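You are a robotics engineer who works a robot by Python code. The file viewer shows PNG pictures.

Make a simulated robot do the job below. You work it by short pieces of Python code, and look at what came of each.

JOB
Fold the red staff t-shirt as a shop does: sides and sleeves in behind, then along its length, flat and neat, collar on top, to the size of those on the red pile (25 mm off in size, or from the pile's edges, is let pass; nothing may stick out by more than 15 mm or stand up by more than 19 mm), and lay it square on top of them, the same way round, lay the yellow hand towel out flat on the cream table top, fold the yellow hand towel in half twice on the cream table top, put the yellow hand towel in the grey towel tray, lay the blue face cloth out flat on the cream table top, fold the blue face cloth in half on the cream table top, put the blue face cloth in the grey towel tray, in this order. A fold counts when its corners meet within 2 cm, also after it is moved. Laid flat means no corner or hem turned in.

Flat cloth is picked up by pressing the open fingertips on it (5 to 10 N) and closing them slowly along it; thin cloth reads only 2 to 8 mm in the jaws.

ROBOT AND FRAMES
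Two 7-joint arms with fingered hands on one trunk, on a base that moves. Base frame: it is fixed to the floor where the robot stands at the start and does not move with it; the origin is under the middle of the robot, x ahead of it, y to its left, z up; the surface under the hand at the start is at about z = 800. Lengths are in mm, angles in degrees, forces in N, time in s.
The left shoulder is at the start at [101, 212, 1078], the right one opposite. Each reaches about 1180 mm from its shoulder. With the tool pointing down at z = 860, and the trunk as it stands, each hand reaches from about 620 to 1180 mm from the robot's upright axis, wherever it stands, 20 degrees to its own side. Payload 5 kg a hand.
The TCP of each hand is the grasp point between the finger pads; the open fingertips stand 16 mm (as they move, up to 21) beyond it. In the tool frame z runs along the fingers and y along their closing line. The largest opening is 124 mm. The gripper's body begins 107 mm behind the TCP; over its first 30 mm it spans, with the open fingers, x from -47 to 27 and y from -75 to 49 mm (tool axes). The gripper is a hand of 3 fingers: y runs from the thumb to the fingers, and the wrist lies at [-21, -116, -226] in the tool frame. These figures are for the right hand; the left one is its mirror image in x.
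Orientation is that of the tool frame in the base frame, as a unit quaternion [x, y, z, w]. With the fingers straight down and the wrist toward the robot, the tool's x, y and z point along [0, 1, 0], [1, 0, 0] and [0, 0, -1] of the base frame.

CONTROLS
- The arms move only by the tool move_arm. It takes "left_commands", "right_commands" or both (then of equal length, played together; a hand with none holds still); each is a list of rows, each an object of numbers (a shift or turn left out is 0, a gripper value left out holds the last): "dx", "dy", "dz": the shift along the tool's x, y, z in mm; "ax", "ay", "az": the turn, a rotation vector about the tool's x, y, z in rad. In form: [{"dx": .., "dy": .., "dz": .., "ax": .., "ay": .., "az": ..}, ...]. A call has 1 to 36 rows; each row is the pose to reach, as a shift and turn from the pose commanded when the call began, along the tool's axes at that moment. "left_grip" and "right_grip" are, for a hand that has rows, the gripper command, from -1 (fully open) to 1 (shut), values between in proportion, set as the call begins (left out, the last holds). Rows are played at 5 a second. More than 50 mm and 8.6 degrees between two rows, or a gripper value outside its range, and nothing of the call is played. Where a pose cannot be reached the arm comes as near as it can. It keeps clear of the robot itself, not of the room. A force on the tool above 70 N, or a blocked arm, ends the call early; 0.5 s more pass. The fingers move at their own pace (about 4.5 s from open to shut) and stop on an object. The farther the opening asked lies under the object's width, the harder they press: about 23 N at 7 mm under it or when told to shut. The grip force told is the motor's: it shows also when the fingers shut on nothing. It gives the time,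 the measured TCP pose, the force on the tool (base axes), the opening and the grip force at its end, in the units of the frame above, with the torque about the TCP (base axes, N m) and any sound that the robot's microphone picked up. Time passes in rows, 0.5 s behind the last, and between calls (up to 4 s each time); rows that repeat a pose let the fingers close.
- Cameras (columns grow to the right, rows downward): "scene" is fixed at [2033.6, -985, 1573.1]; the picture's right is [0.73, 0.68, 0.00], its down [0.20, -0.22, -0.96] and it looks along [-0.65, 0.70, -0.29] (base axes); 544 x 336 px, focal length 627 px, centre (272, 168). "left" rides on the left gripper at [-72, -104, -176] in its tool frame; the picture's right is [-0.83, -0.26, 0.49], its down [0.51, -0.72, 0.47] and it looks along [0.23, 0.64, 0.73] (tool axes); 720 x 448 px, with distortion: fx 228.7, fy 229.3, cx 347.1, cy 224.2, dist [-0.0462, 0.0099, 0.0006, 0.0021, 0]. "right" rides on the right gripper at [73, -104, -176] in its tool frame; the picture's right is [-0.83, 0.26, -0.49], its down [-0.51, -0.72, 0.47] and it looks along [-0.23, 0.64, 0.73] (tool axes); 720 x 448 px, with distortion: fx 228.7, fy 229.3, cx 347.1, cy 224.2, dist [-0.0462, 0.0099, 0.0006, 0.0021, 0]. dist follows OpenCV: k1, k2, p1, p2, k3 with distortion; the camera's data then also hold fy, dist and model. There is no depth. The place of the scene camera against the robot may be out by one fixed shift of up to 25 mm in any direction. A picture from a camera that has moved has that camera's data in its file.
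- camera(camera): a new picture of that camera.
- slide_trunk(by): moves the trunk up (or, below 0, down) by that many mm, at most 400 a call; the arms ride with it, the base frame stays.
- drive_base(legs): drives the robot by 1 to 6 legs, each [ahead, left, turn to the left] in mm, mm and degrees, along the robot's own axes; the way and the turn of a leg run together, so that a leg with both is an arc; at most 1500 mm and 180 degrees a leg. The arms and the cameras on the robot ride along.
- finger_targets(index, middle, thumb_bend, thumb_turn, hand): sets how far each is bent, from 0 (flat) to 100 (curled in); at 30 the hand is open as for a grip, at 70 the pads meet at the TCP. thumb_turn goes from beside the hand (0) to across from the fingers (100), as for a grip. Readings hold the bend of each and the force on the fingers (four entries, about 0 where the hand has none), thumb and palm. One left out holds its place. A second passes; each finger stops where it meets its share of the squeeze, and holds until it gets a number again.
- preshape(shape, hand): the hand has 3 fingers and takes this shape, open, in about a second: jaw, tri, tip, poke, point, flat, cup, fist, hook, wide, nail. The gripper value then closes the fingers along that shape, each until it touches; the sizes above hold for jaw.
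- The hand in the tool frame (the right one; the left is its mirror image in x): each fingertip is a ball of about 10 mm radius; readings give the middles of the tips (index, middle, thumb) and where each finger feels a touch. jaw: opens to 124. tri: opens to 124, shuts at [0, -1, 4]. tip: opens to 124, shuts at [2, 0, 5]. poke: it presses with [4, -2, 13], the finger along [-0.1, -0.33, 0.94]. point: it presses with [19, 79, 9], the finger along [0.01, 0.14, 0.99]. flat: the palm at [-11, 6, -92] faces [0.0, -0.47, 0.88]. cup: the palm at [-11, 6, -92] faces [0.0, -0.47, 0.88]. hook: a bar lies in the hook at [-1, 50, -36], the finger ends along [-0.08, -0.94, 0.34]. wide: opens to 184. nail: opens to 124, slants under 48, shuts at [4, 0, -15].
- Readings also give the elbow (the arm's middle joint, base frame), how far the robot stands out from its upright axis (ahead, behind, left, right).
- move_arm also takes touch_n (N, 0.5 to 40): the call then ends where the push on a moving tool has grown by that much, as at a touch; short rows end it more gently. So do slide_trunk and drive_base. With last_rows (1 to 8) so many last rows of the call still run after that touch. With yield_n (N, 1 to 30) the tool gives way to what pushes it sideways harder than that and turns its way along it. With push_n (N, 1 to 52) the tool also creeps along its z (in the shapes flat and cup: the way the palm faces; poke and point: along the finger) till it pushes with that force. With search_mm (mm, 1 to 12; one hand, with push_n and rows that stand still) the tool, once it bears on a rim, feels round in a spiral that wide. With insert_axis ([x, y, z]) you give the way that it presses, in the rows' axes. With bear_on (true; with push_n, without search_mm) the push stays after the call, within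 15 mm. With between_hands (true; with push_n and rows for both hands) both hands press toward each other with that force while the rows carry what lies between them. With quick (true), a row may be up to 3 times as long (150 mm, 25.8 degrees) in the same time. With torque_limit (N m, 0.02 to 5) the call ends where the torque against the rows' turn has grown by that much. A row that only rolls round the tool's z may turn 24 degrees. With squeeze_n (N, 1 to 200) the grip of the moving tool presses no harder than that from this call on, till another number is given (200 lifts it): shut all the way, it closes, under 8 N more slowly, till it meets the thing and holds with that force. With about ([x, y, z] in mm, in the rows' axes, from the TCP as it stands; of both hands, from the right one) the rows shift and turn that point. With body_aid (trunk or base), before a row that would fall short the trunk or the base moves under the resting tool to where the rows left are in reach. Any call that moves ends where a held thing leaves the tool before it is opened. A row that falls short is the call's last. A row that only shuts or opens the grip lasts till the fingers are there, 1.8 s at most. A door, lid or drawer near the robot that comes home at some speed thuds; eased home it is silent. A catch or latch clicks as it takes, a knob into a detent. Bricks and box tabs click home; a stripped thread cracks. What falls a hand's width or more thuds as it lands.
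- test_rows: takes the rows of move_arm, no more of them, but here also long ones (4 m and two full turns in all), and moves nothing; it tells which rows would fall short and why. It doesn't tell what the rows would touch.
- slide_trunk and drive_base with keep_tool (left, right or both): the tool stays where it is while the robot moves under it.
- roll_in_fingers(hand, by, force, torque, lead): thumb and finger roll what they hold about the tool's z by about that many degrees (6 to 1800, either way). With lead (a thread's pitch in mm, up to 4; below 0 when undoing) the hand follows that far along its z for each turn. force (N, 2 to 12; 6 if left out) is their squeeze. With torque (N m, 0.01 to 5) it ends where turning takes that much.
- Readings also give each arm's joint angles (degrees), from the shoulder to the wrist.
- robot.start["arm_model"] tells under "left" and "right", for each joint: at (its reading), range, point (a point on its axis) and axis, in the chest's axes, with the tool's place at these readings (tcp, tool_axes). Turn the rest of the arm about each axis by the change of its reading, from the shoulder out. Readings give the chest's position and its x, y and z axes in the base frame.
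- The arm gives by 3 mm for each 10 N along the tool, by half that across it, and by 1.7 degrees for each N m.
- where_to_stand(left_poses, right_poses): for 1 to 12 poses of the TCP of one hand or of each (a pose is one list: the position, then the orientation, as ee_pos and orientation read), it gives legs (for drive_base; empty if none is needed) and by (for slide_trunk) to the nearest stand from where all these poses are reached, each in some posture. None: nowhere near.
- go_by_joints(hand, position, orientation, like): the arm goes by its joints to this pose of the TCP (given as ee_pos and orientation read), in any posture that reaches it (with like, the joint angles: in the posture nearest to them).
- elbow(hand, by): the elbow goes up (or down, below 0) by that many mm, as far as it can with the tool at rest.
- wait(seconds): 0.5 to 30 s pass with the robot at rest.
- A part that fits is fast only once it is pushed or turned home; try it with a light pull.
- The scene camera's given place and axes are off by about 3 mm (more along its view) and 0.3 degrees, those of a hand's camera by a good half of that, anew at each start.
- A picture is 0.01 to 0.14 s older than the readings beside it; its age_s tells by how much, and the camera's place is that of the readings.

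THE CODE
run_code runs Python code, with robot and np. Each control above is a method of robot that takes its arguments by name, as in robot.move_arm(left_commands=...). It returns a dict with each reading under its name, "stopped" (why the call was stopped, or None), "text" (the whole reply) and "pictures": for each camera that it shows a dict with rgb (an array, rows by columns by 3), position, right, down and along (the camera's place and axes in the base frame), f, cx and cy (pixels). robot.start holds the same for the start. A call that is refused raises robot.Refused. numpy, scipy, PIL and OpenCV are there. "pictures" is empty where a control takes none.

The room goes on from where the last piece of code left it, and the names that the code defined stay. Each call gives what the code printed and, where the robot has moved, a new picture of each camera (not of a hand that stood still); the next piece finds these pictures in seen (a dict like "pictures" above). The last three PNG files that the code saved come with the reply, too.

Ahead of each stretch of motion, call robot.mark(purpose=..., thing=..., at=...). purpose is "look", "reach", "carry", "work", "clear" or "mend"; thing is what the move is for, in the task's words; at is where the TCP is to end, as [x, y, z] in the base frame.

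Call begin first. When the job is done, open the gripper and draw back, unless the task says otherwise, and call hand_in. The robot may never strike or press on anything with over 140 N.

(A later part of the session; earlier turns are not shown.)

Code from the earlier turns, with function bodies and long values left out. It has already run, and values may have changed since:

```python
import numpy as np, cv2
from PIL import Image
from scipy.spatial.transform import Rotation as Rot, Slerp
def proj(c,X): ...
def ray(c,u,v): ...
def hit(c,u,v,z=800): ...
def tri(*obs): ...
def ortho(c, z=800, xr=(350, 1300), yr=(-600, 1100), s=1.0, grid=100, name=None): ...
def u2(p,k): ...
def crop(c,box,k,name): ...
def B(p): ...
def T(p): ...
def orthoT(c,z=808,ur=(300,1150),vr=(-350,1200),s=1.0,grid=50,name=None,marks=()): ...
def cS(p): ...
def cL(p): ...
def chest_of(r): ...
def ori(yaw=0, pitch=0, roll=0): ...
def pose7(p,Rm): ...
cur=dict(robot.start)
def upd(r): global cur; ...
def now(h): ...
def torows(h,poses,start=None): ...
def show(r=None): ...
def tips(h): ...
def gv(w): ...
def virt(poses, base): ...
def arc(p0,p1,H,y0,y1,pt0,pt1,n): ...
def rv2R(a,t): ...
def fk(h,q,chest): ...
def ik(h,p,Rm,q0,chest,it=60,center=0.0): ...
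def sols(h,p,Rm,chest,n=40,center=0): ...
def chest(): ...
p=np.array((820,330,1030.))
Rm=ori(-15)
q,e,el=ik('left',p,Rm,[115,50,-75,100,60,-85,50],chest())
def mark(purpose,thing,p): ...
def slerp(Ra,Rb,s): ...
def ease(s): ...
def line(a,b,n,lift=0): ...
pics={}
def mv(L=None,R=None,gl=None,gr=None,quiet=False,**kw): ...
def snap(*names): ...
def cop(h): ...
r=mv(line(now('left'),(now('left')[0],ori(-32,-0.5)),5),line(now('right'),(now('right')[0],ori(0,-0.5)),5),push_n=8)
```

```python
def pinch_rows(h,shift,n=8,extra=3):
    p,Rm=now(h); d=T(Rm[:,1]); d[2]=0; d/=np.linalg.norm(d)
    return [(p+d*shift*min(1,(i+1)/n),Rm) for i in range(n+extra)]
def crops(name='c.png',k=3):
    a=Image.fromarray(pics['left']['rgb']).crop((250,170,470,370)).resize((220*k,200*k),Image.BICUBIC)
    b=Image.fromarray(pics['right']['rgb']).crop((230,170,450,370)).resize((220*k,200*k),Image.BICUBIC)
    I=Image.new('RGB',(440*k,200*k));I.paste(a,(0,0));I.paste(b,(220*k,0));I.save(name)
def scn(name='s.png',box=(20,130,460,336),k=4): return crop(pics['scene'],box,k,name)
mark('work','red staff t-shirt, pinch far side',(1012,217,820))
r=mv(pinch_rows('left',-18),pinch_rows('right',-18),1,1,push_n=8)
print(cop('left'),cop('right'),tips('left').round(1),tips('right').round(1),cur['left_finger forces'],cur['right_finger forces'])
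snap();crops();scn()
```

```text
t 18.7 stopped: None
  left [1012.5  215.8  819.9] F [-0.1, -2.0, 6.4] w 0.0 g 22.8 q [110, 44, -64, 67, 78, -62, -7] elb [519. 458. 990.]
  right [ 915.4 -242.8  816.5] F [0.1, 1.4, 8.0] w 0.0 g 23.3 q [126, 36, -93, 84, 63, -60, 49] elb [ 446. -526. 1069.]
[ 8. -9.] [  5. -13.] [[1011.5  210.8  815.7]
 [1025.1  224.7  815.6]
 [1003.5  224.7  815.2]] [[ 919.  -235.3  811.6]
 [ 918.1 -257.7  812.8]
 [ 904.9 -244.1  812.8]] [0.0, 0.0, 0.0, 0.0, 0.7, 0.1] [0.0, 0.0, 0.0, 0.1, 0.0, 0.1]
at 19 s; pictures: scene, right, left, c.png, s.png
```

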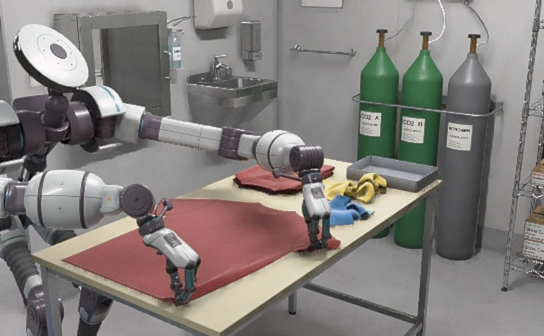

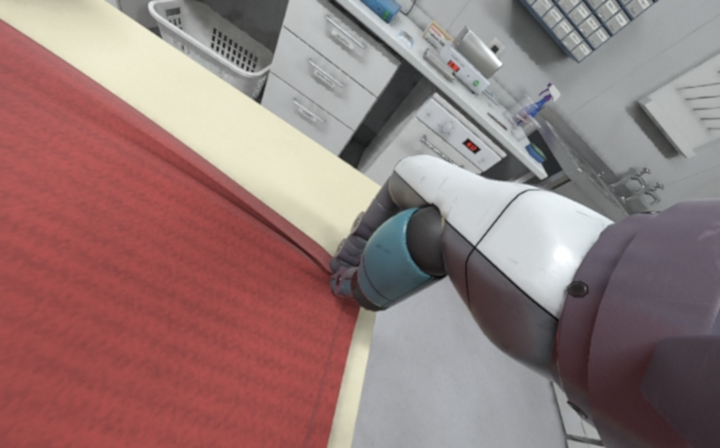

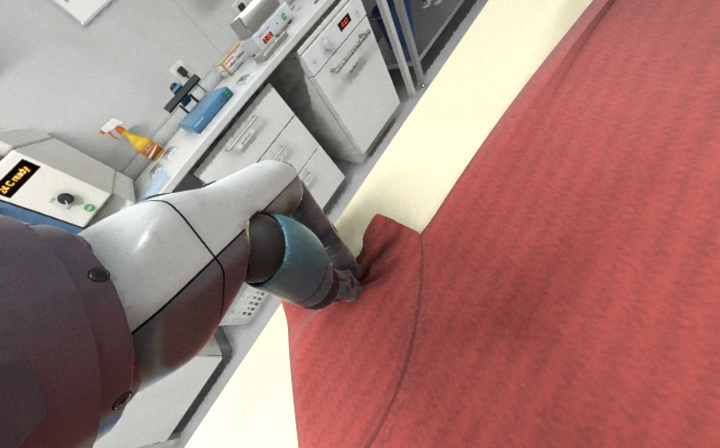

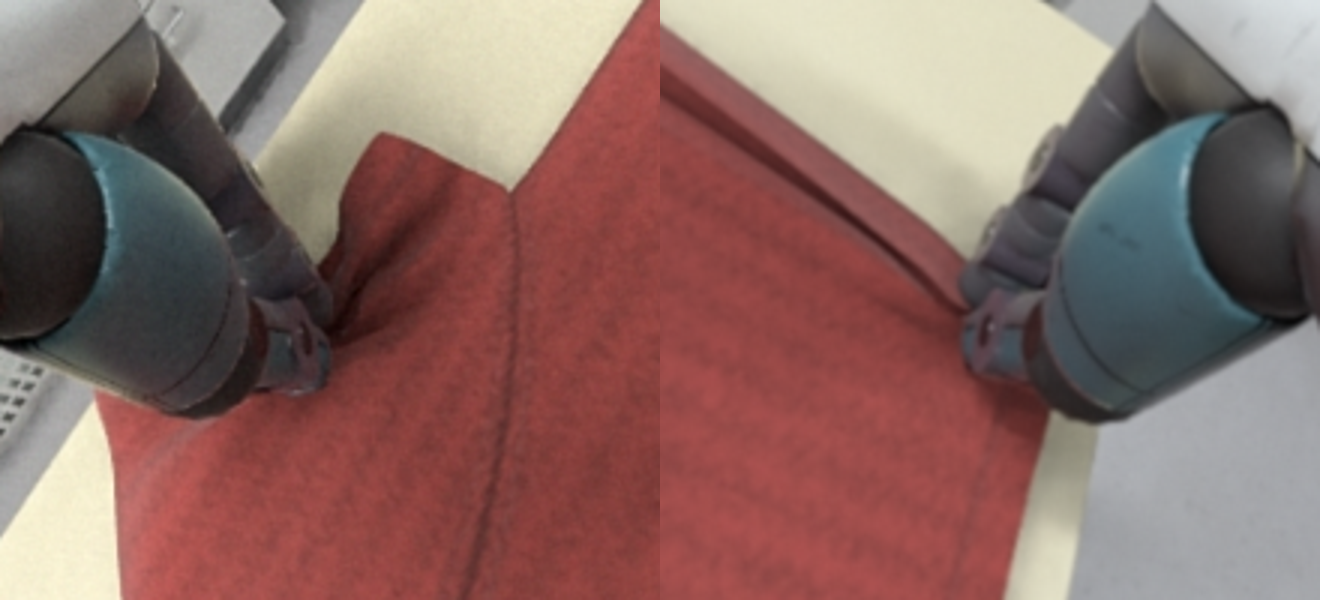

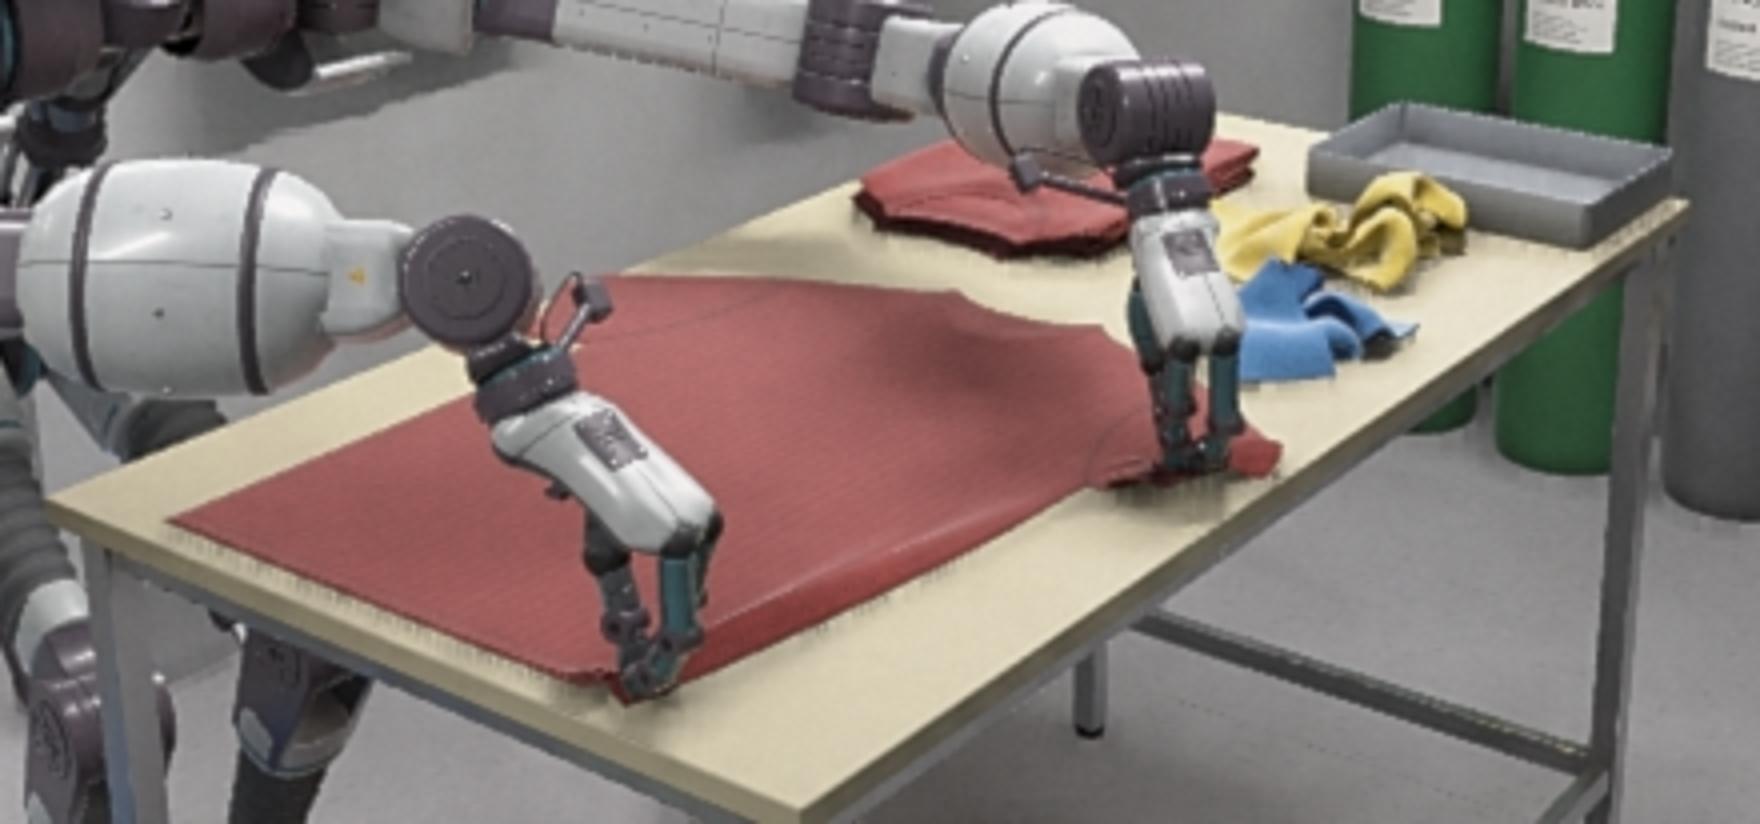

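```python
TIP=12
def tip_now(h): p,Rm=now(h); return p+T(Rm[:,2])*TIP
def at_tip(pt,Rm): return (np.array(pt,float)-T(Rm[:,2])*TIP,Rm)
def fold_path(p0,p1,H,o0,o1,s0,s1,n):
    out=[]
    for t in np.linspace(0,1,n+1)[1:]:
        s=s0+(s1-s0)*ease(t); a=np.pi*s; k=(1-np.cos(a))/2
        k=0.75*k+0.25*s
        p=np.array(p0,float)*(1-k)+np.array(p1,float)*k; p[2]+=H*np.sin(a)
        out.append(at_tip(p,ori(*(np.array(o0,float)*(1-s)+np.array(o1,float)*s))))
    return out
FL=dict(p0=tip_now('left'),p1=(700,216,822),H=138,o0=(-32,0),o1=(32,35))
FR=dict(p0=tip_now('right'),p1=(799,-243,818),H=46,o0=(0,0),o1=(0,35))
a=fold_path(**FL,s0=0,s1=.5,n=14);b=fold_path(**FR,s0=0,s1=.5,n=14)
print(robot.test_rows(left_commands=torows('left',a+fold_path(**FL,s0=.5,s1=1,n=14)),right_commands=torows('right',b+fold_path(**FR,s0=.5,s1=1,n=14)))['text'])
mark('work','red staff t-shirt, fold far side in',(700,216,830))
r=mv(a,b)
snap();crops();scn()
```

```text
every row is in reach
left fingertips at the last pose, as now bent (base frame): [[669.0, 297.0, 824.0], [659.0, 315.0, 826.0], [655.0, 296.0, 815.0]]
right fingertips at the last pose, as now bent (base frame): [[823.0, -135.0, 821.0], [824.0, -157.0, 821.0], [811.0, -144.0, 813.0]]
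t 22.2 stopped: None
  left [853.4 216.8 958.5] F [0.6, -0.7, -0.6] w 0.0 g 22.8 q [109, 63, -61, 115, 43, -75, 57] elb [ 416.  576. 1021.]
  right [ 855.  -243.4  863.3] F [0.0, 0.4, -0.4] w 0.0 g 23.3 q [125, 47, -92, 107, 39, -59, 68] elb [ 380. -591. 1065.]
at 22 s; pictures: scene, right, left, c.png, s.png
```

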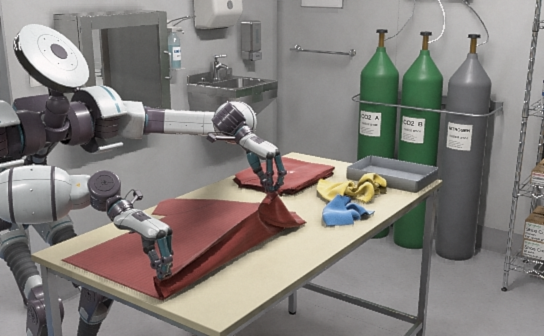

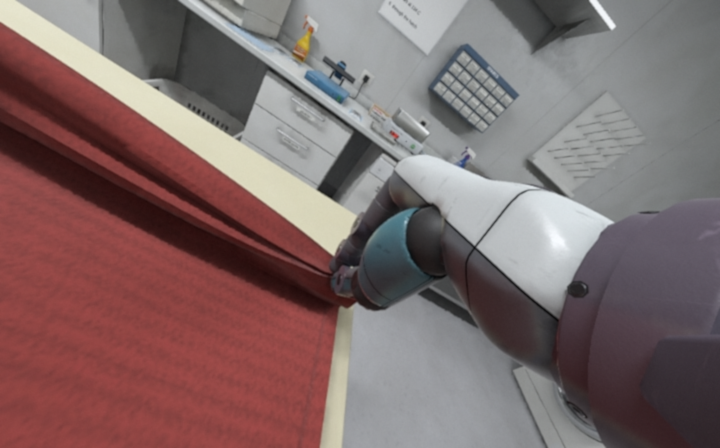

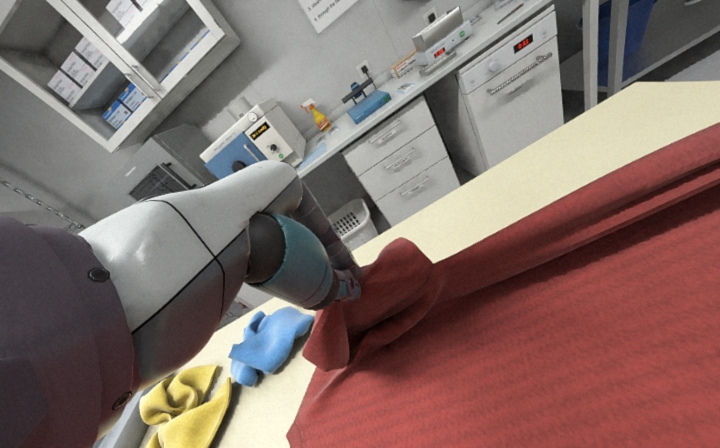

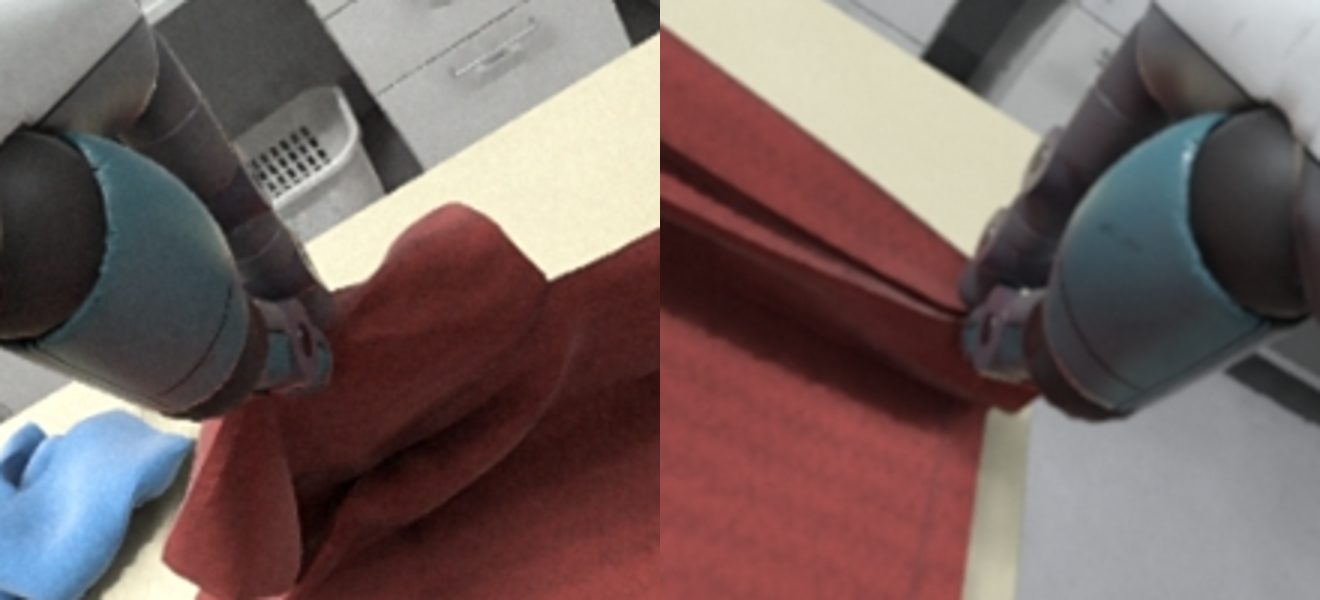

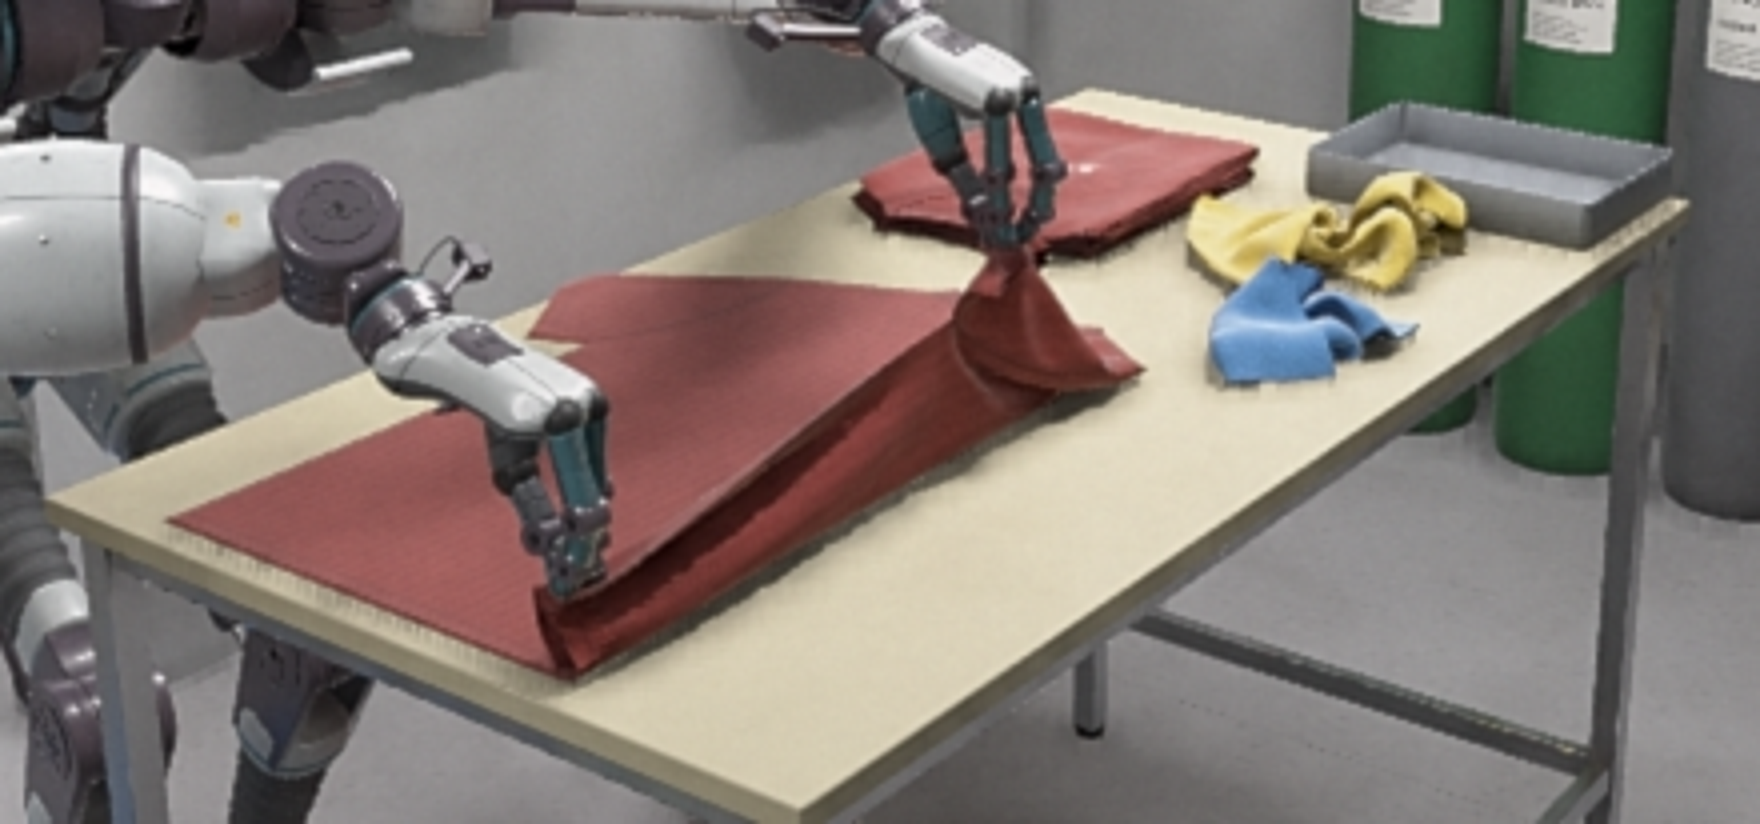

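```python
FL['o1']=(32,40);FR['o1']=(0,40)
FL['p1']=(700,216,826);FR['p1']=(799,-243,820)
a=fold_path(**FL,s0=.5,s1=.93,n=13);b=fold_path(**FR,s0=.5,s1=.93,n=13)
r=mv(a,b)
snap();scn()
orthoT(pics['left'],z=812,ur=(500,1000),vr=(-300,500),s=1.8,name='a.png',marks=tips('left'))
orthoT(pics['right'],z=812,ur=(500,1000),vr=(-300,500),s=1.8,name='b.png',marks=tips('right'))
```

```text
t 25.8 stopped: None
  left [701.7 212.  865.5] F [1.3, -0.8, 0.1] w 0.0 g 23.1 q [96, 60, -73, 140, -3, -112, 91] elb [412. 561. 948.]
  right [ 794.7 -242.5  839.6] F [-0.2, -0.1, -0.5] w 0.0 g 23.2 q [112, 55, -90, 122, 2, -60, 87] elb [ 319. -628. 1002.]
at 26 s; pictures: scene, right, left, s.png, a.png, b.png
```

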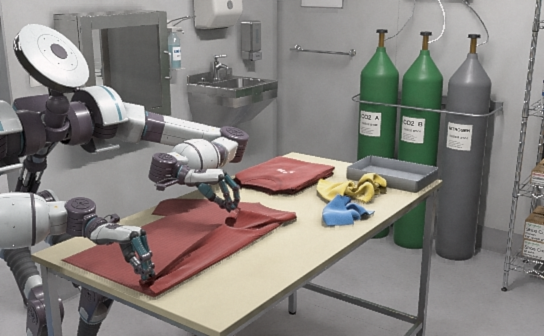

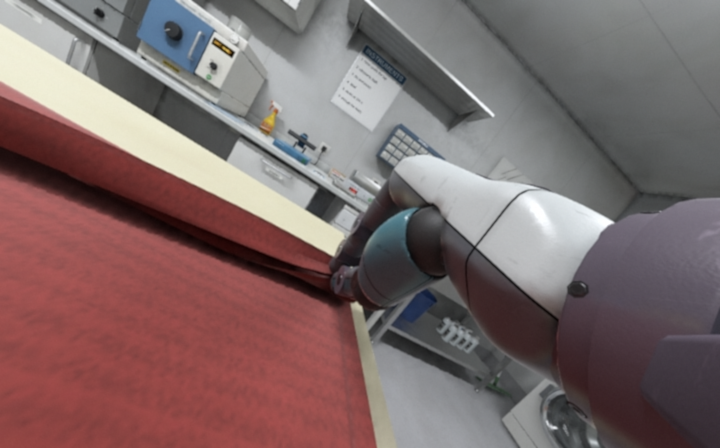

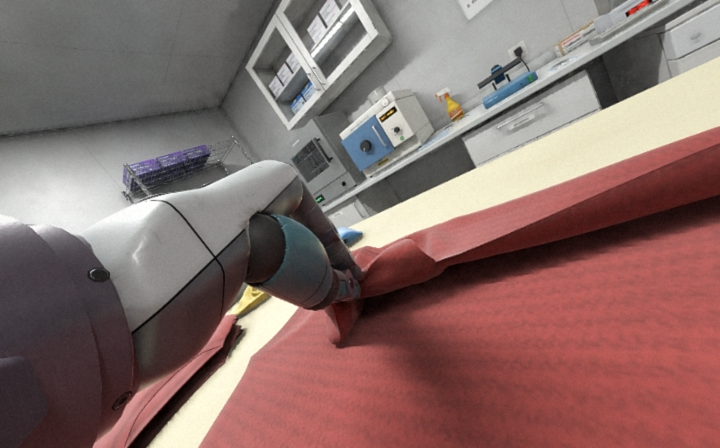

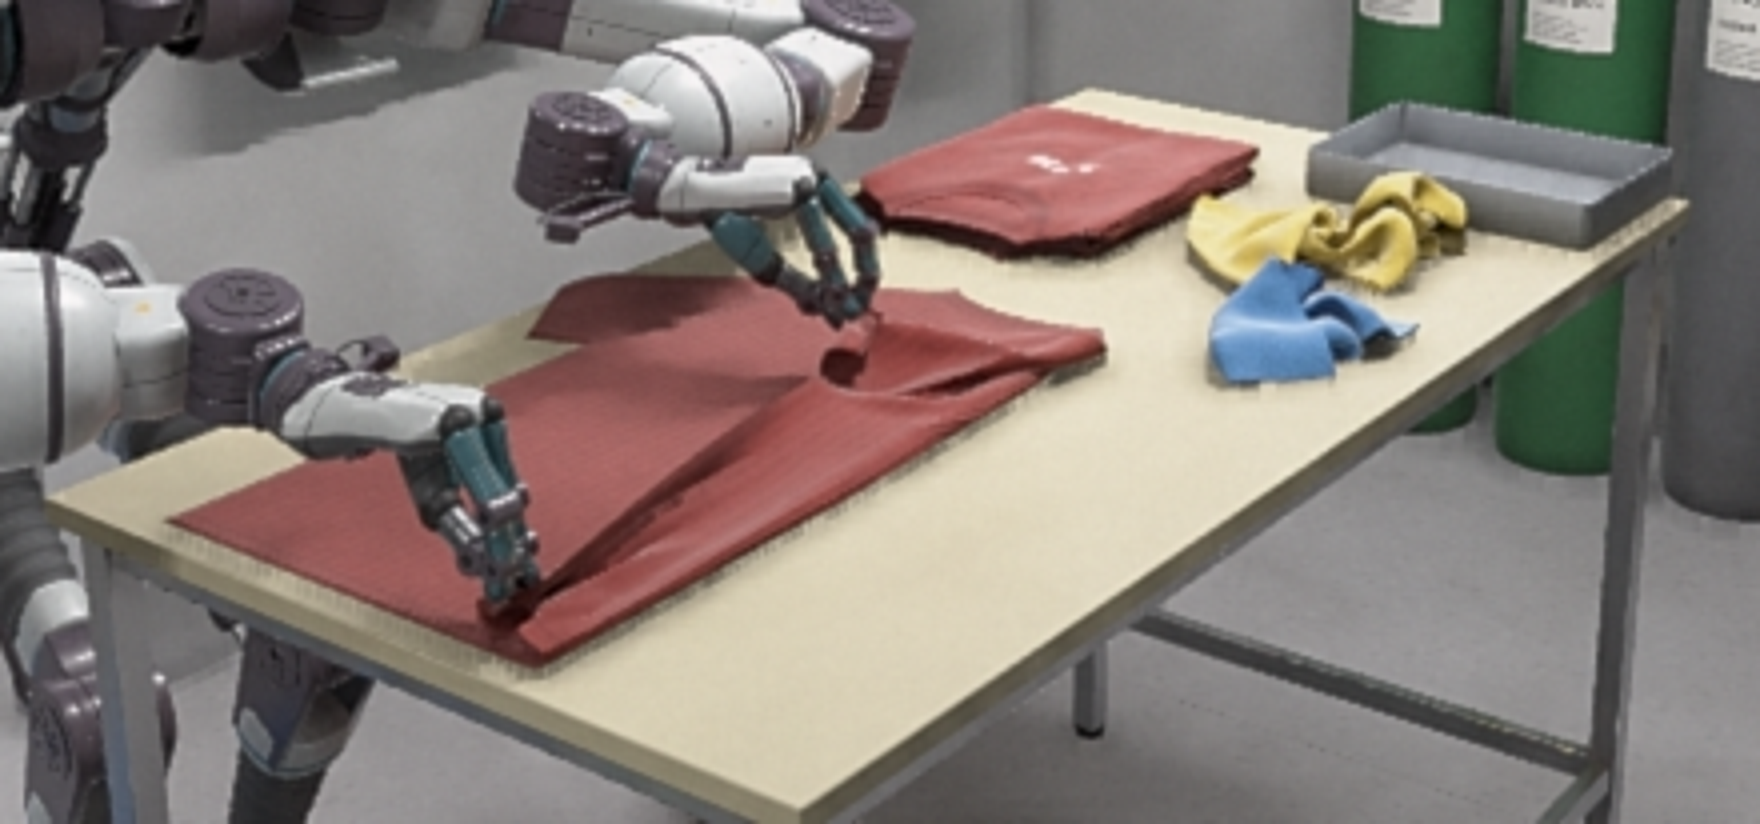

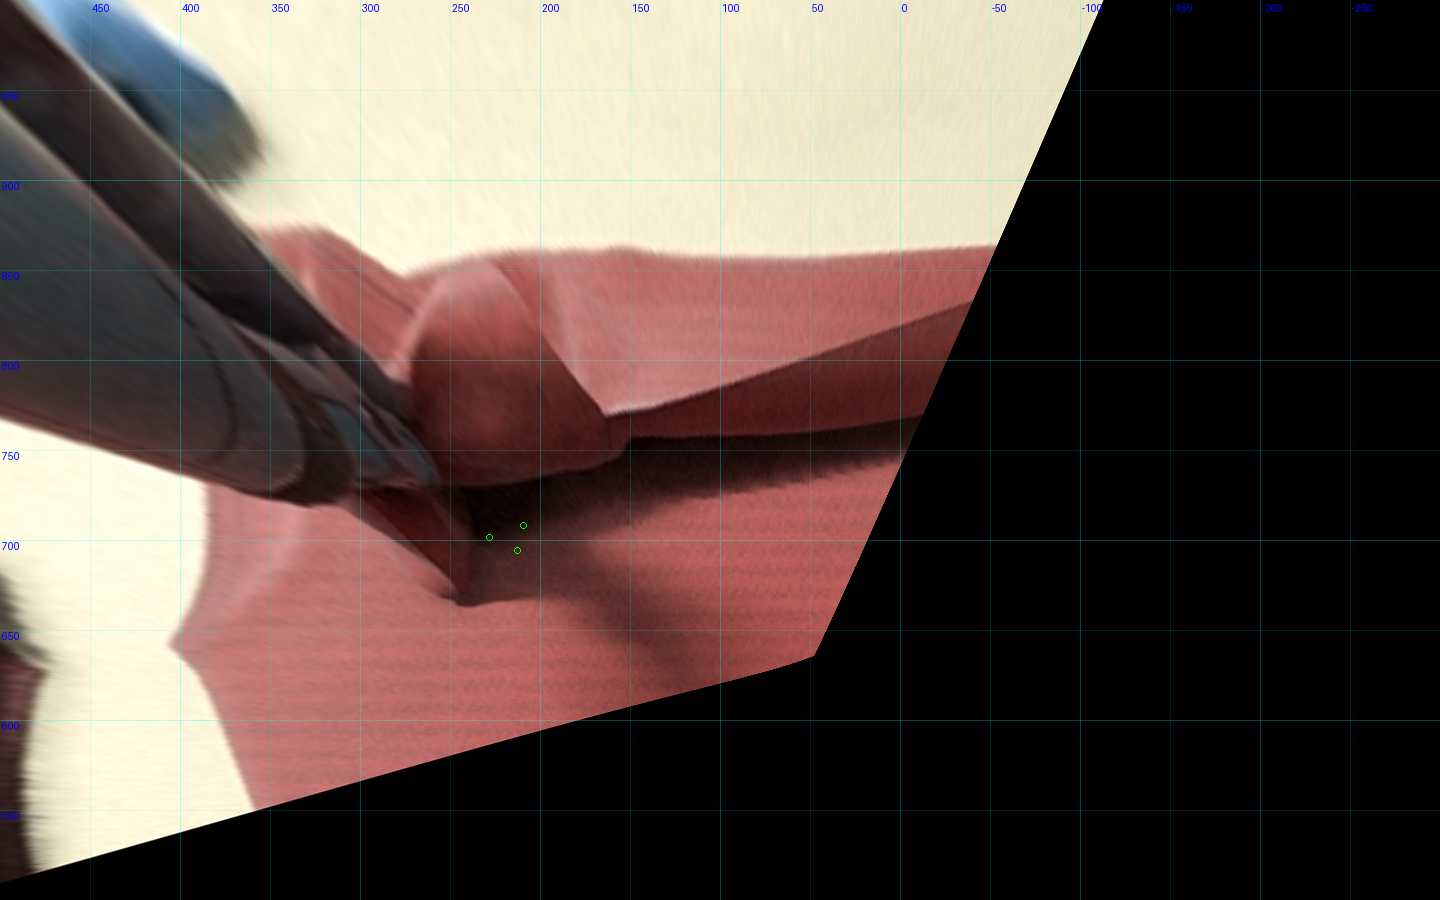

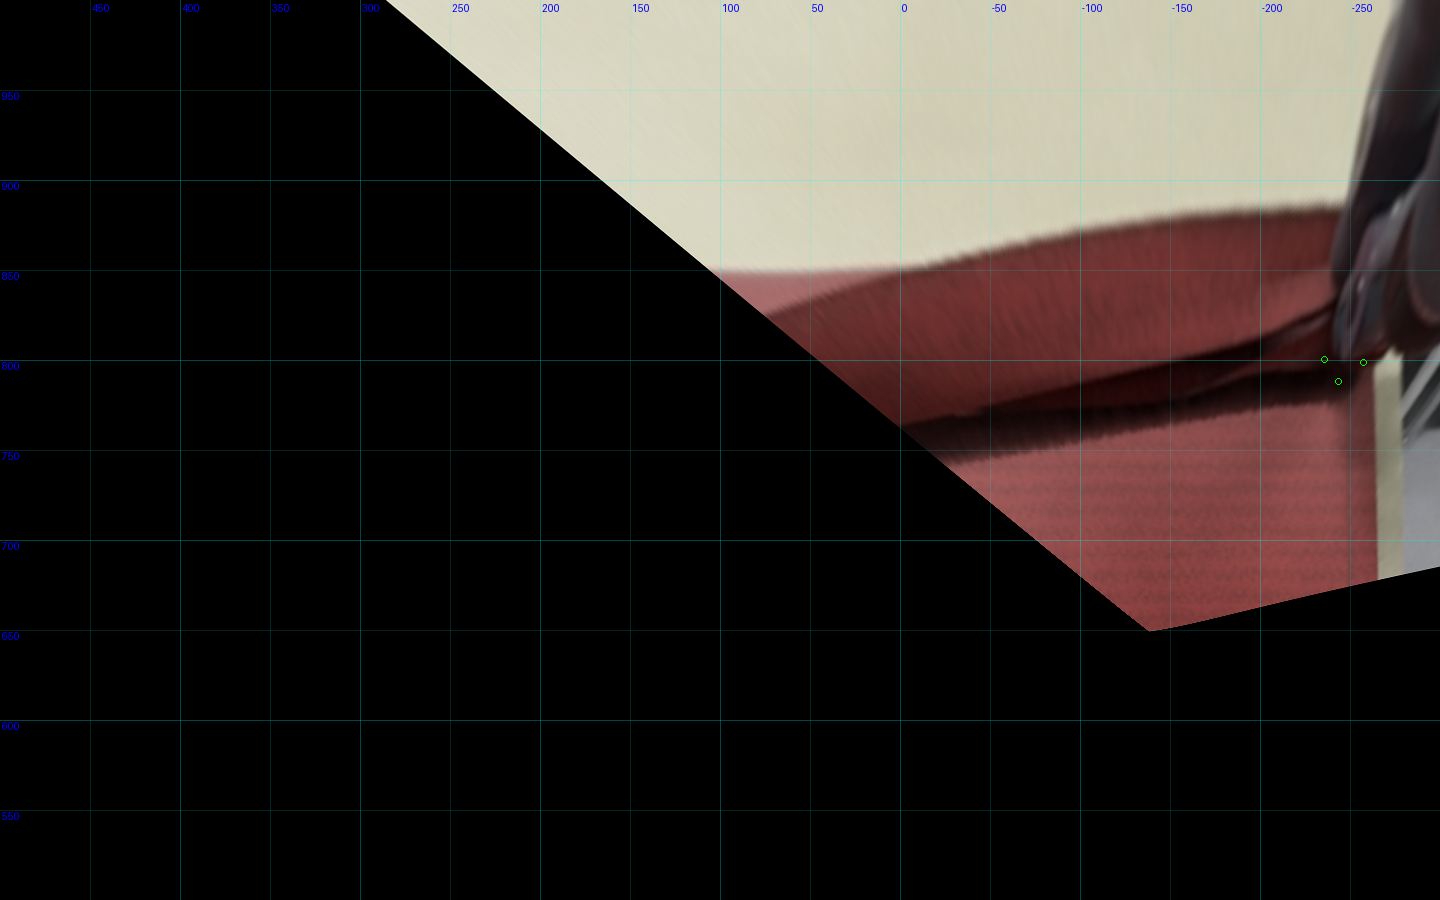

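```python
orthoT(pics['scene'],z=809,ur=(330,1000),vr=(-330,500),s=1.8,name='a.png')
crop(pics['scene'],(120,190,310,305),8,'b.png')
for h in('left','right'):
    print(tips(h).round(0)); 
print(proj(pics['scene'],[B(t) for t in tips('left')]),proj(pics['scene'],[B(t) for t in tips('right')]))
```

```text
[[708. 209. 863.]
 [702. 228. 866.]
 [694. 213. 854.]]
[[ 800. -236.  838.]
 [ 798. -257.  839.]
 [ 788. -243.  831.]]
[[234.41334743 208.92903344]
 [236.60180608 205.85887055]
 [231.84085201 210.19001862]] [[152.72836206 276.06262009]
 [145.90760505 278.78505719]
 [147.30619465 278.23620707]]
at 26 s; pictures: a.png, b.png
```

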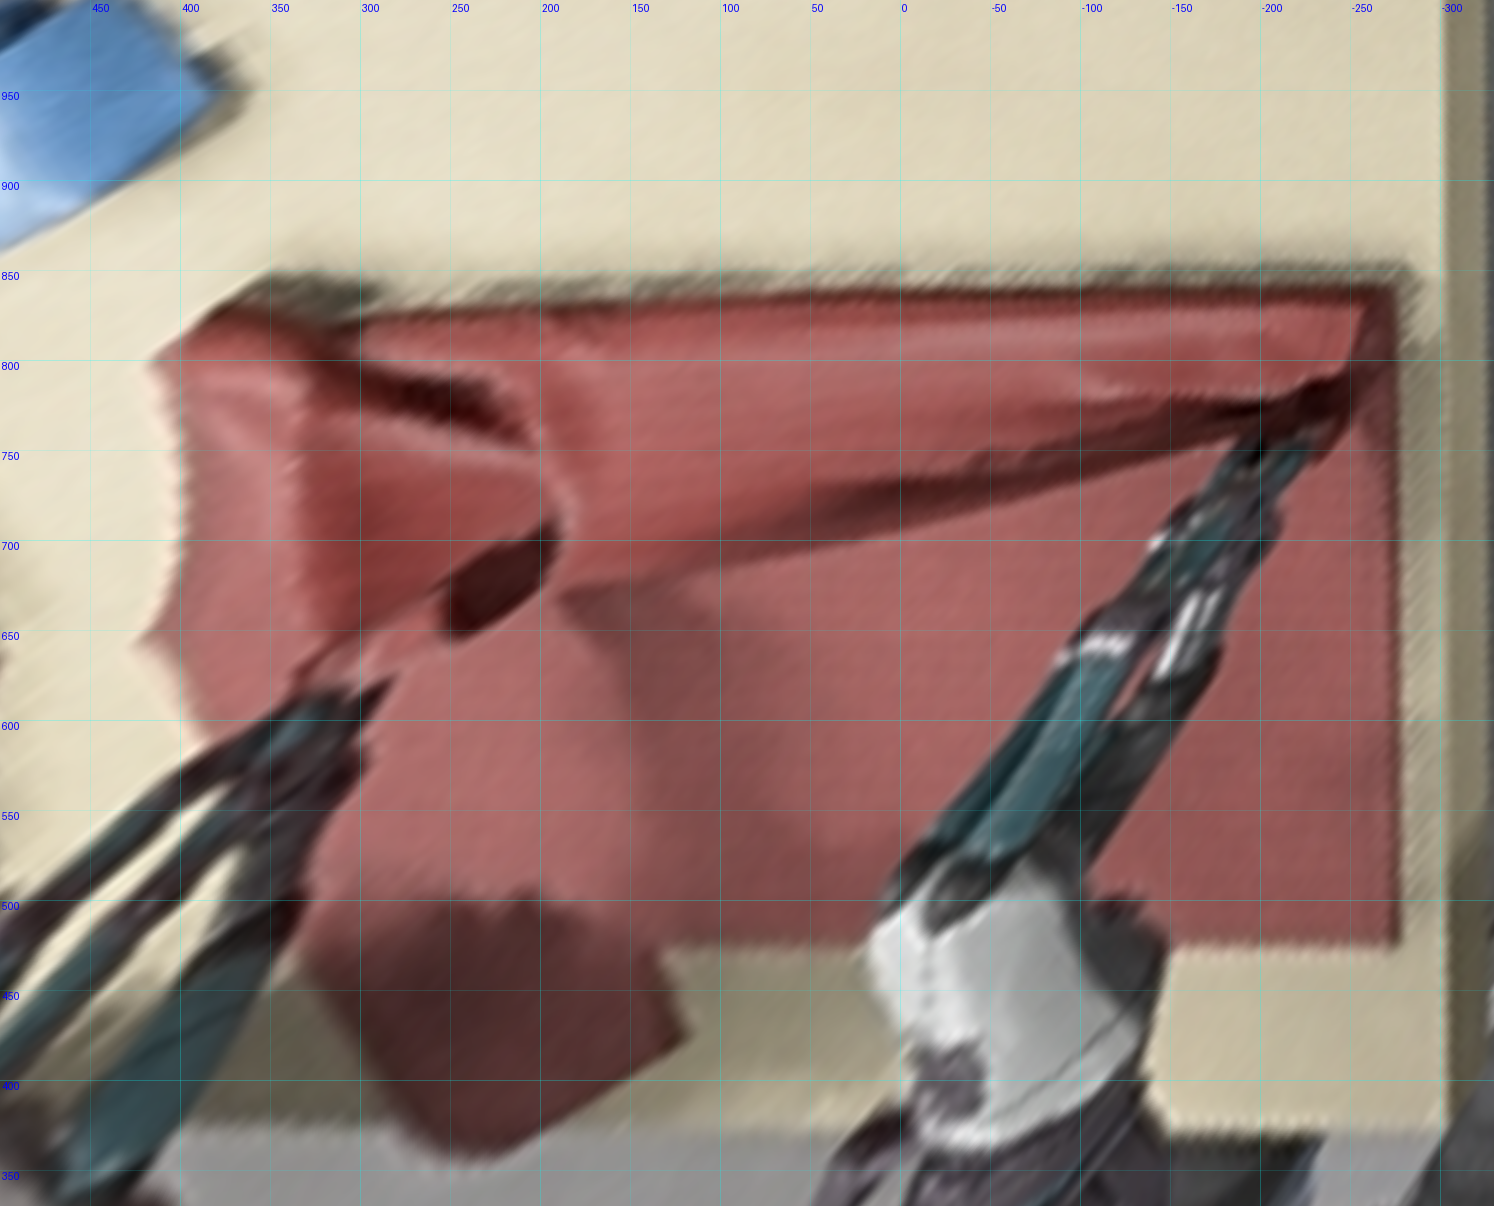

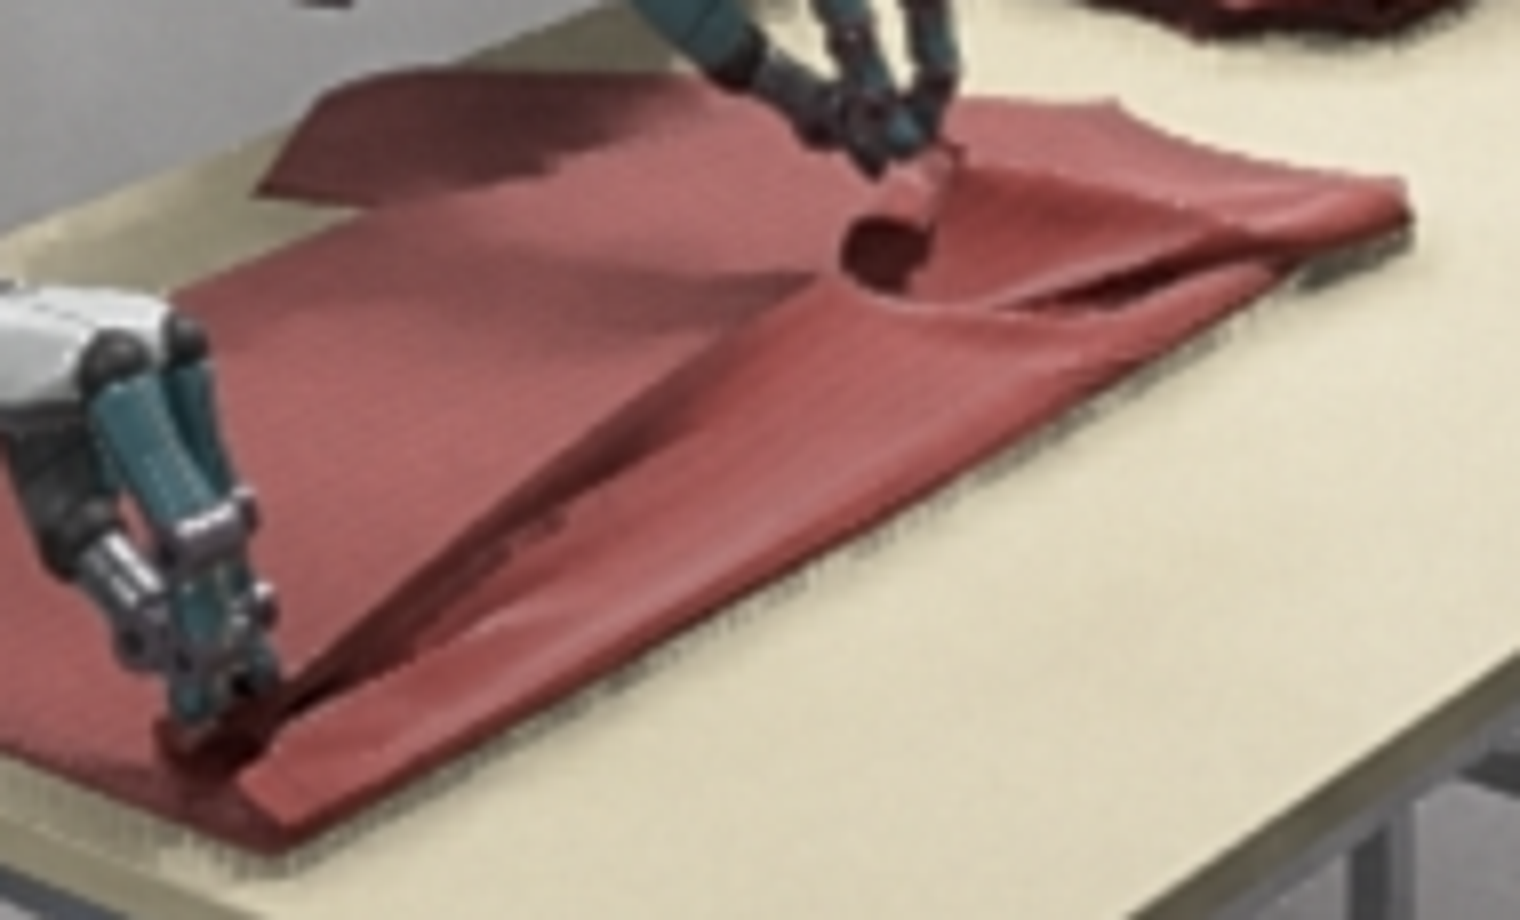

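```python
a=line(now('left'),at_tip((722,216,828),ori(24,36)),5);b=line(now('right'),at_tip((803,-243,824),ori(0,38)),5)
r=mv(a,b)
mark('clear','red staff t-shirt',(640,216,900))
a=line(now('left'),at_tip((716,216,834),ori(22,30)),5);b=line(now('right'),at_tip((797,-243,830),ori(0,30)),5)
r=mv(a,b,gv(22),gv(22))
snap();crops()
orthoT(pics['scene'],z=809,ur=(330,1000),vr=(-330,500),s=1.5,name='a.png')
crop(pics['scene'],(120,190,310,305),8,'b.png')
```

```text
t 27.4 stopped: None
  left [715.5 213.3 838. ] F [1.3, -0.7, 0.2] w 0.0 g 23.0 q [94, 62, -74, 138, -2, -105, 92] elb [399. 572. 948.]
  right [ 795.5 -243.7  833. ] F [0.2, -0.1, -0.5] w 0.0 g 23.2 q [112, 55, -91, 122, -1, -60, 89] elb [ 318. -628.  999.]
t 28.8 stopped: None
  left [710.7 213.7 843.3] F [0.8, -0.3, 0.1] w 22.0 g 0.0 q [96, 64, -72, 139, 6, -102, 92] elb [390. 582. 964.]
  right [ 790.9 -242.6  839.8] F [0.0, -0.5, -0.6] w 23.6 g 0.1 q [116, 54, -91, 121, 14, -60, 82] elb [ 327. -627. 1023.]
at 29 s; pictures: scene, right, left, c.png, a.png, b.png
```

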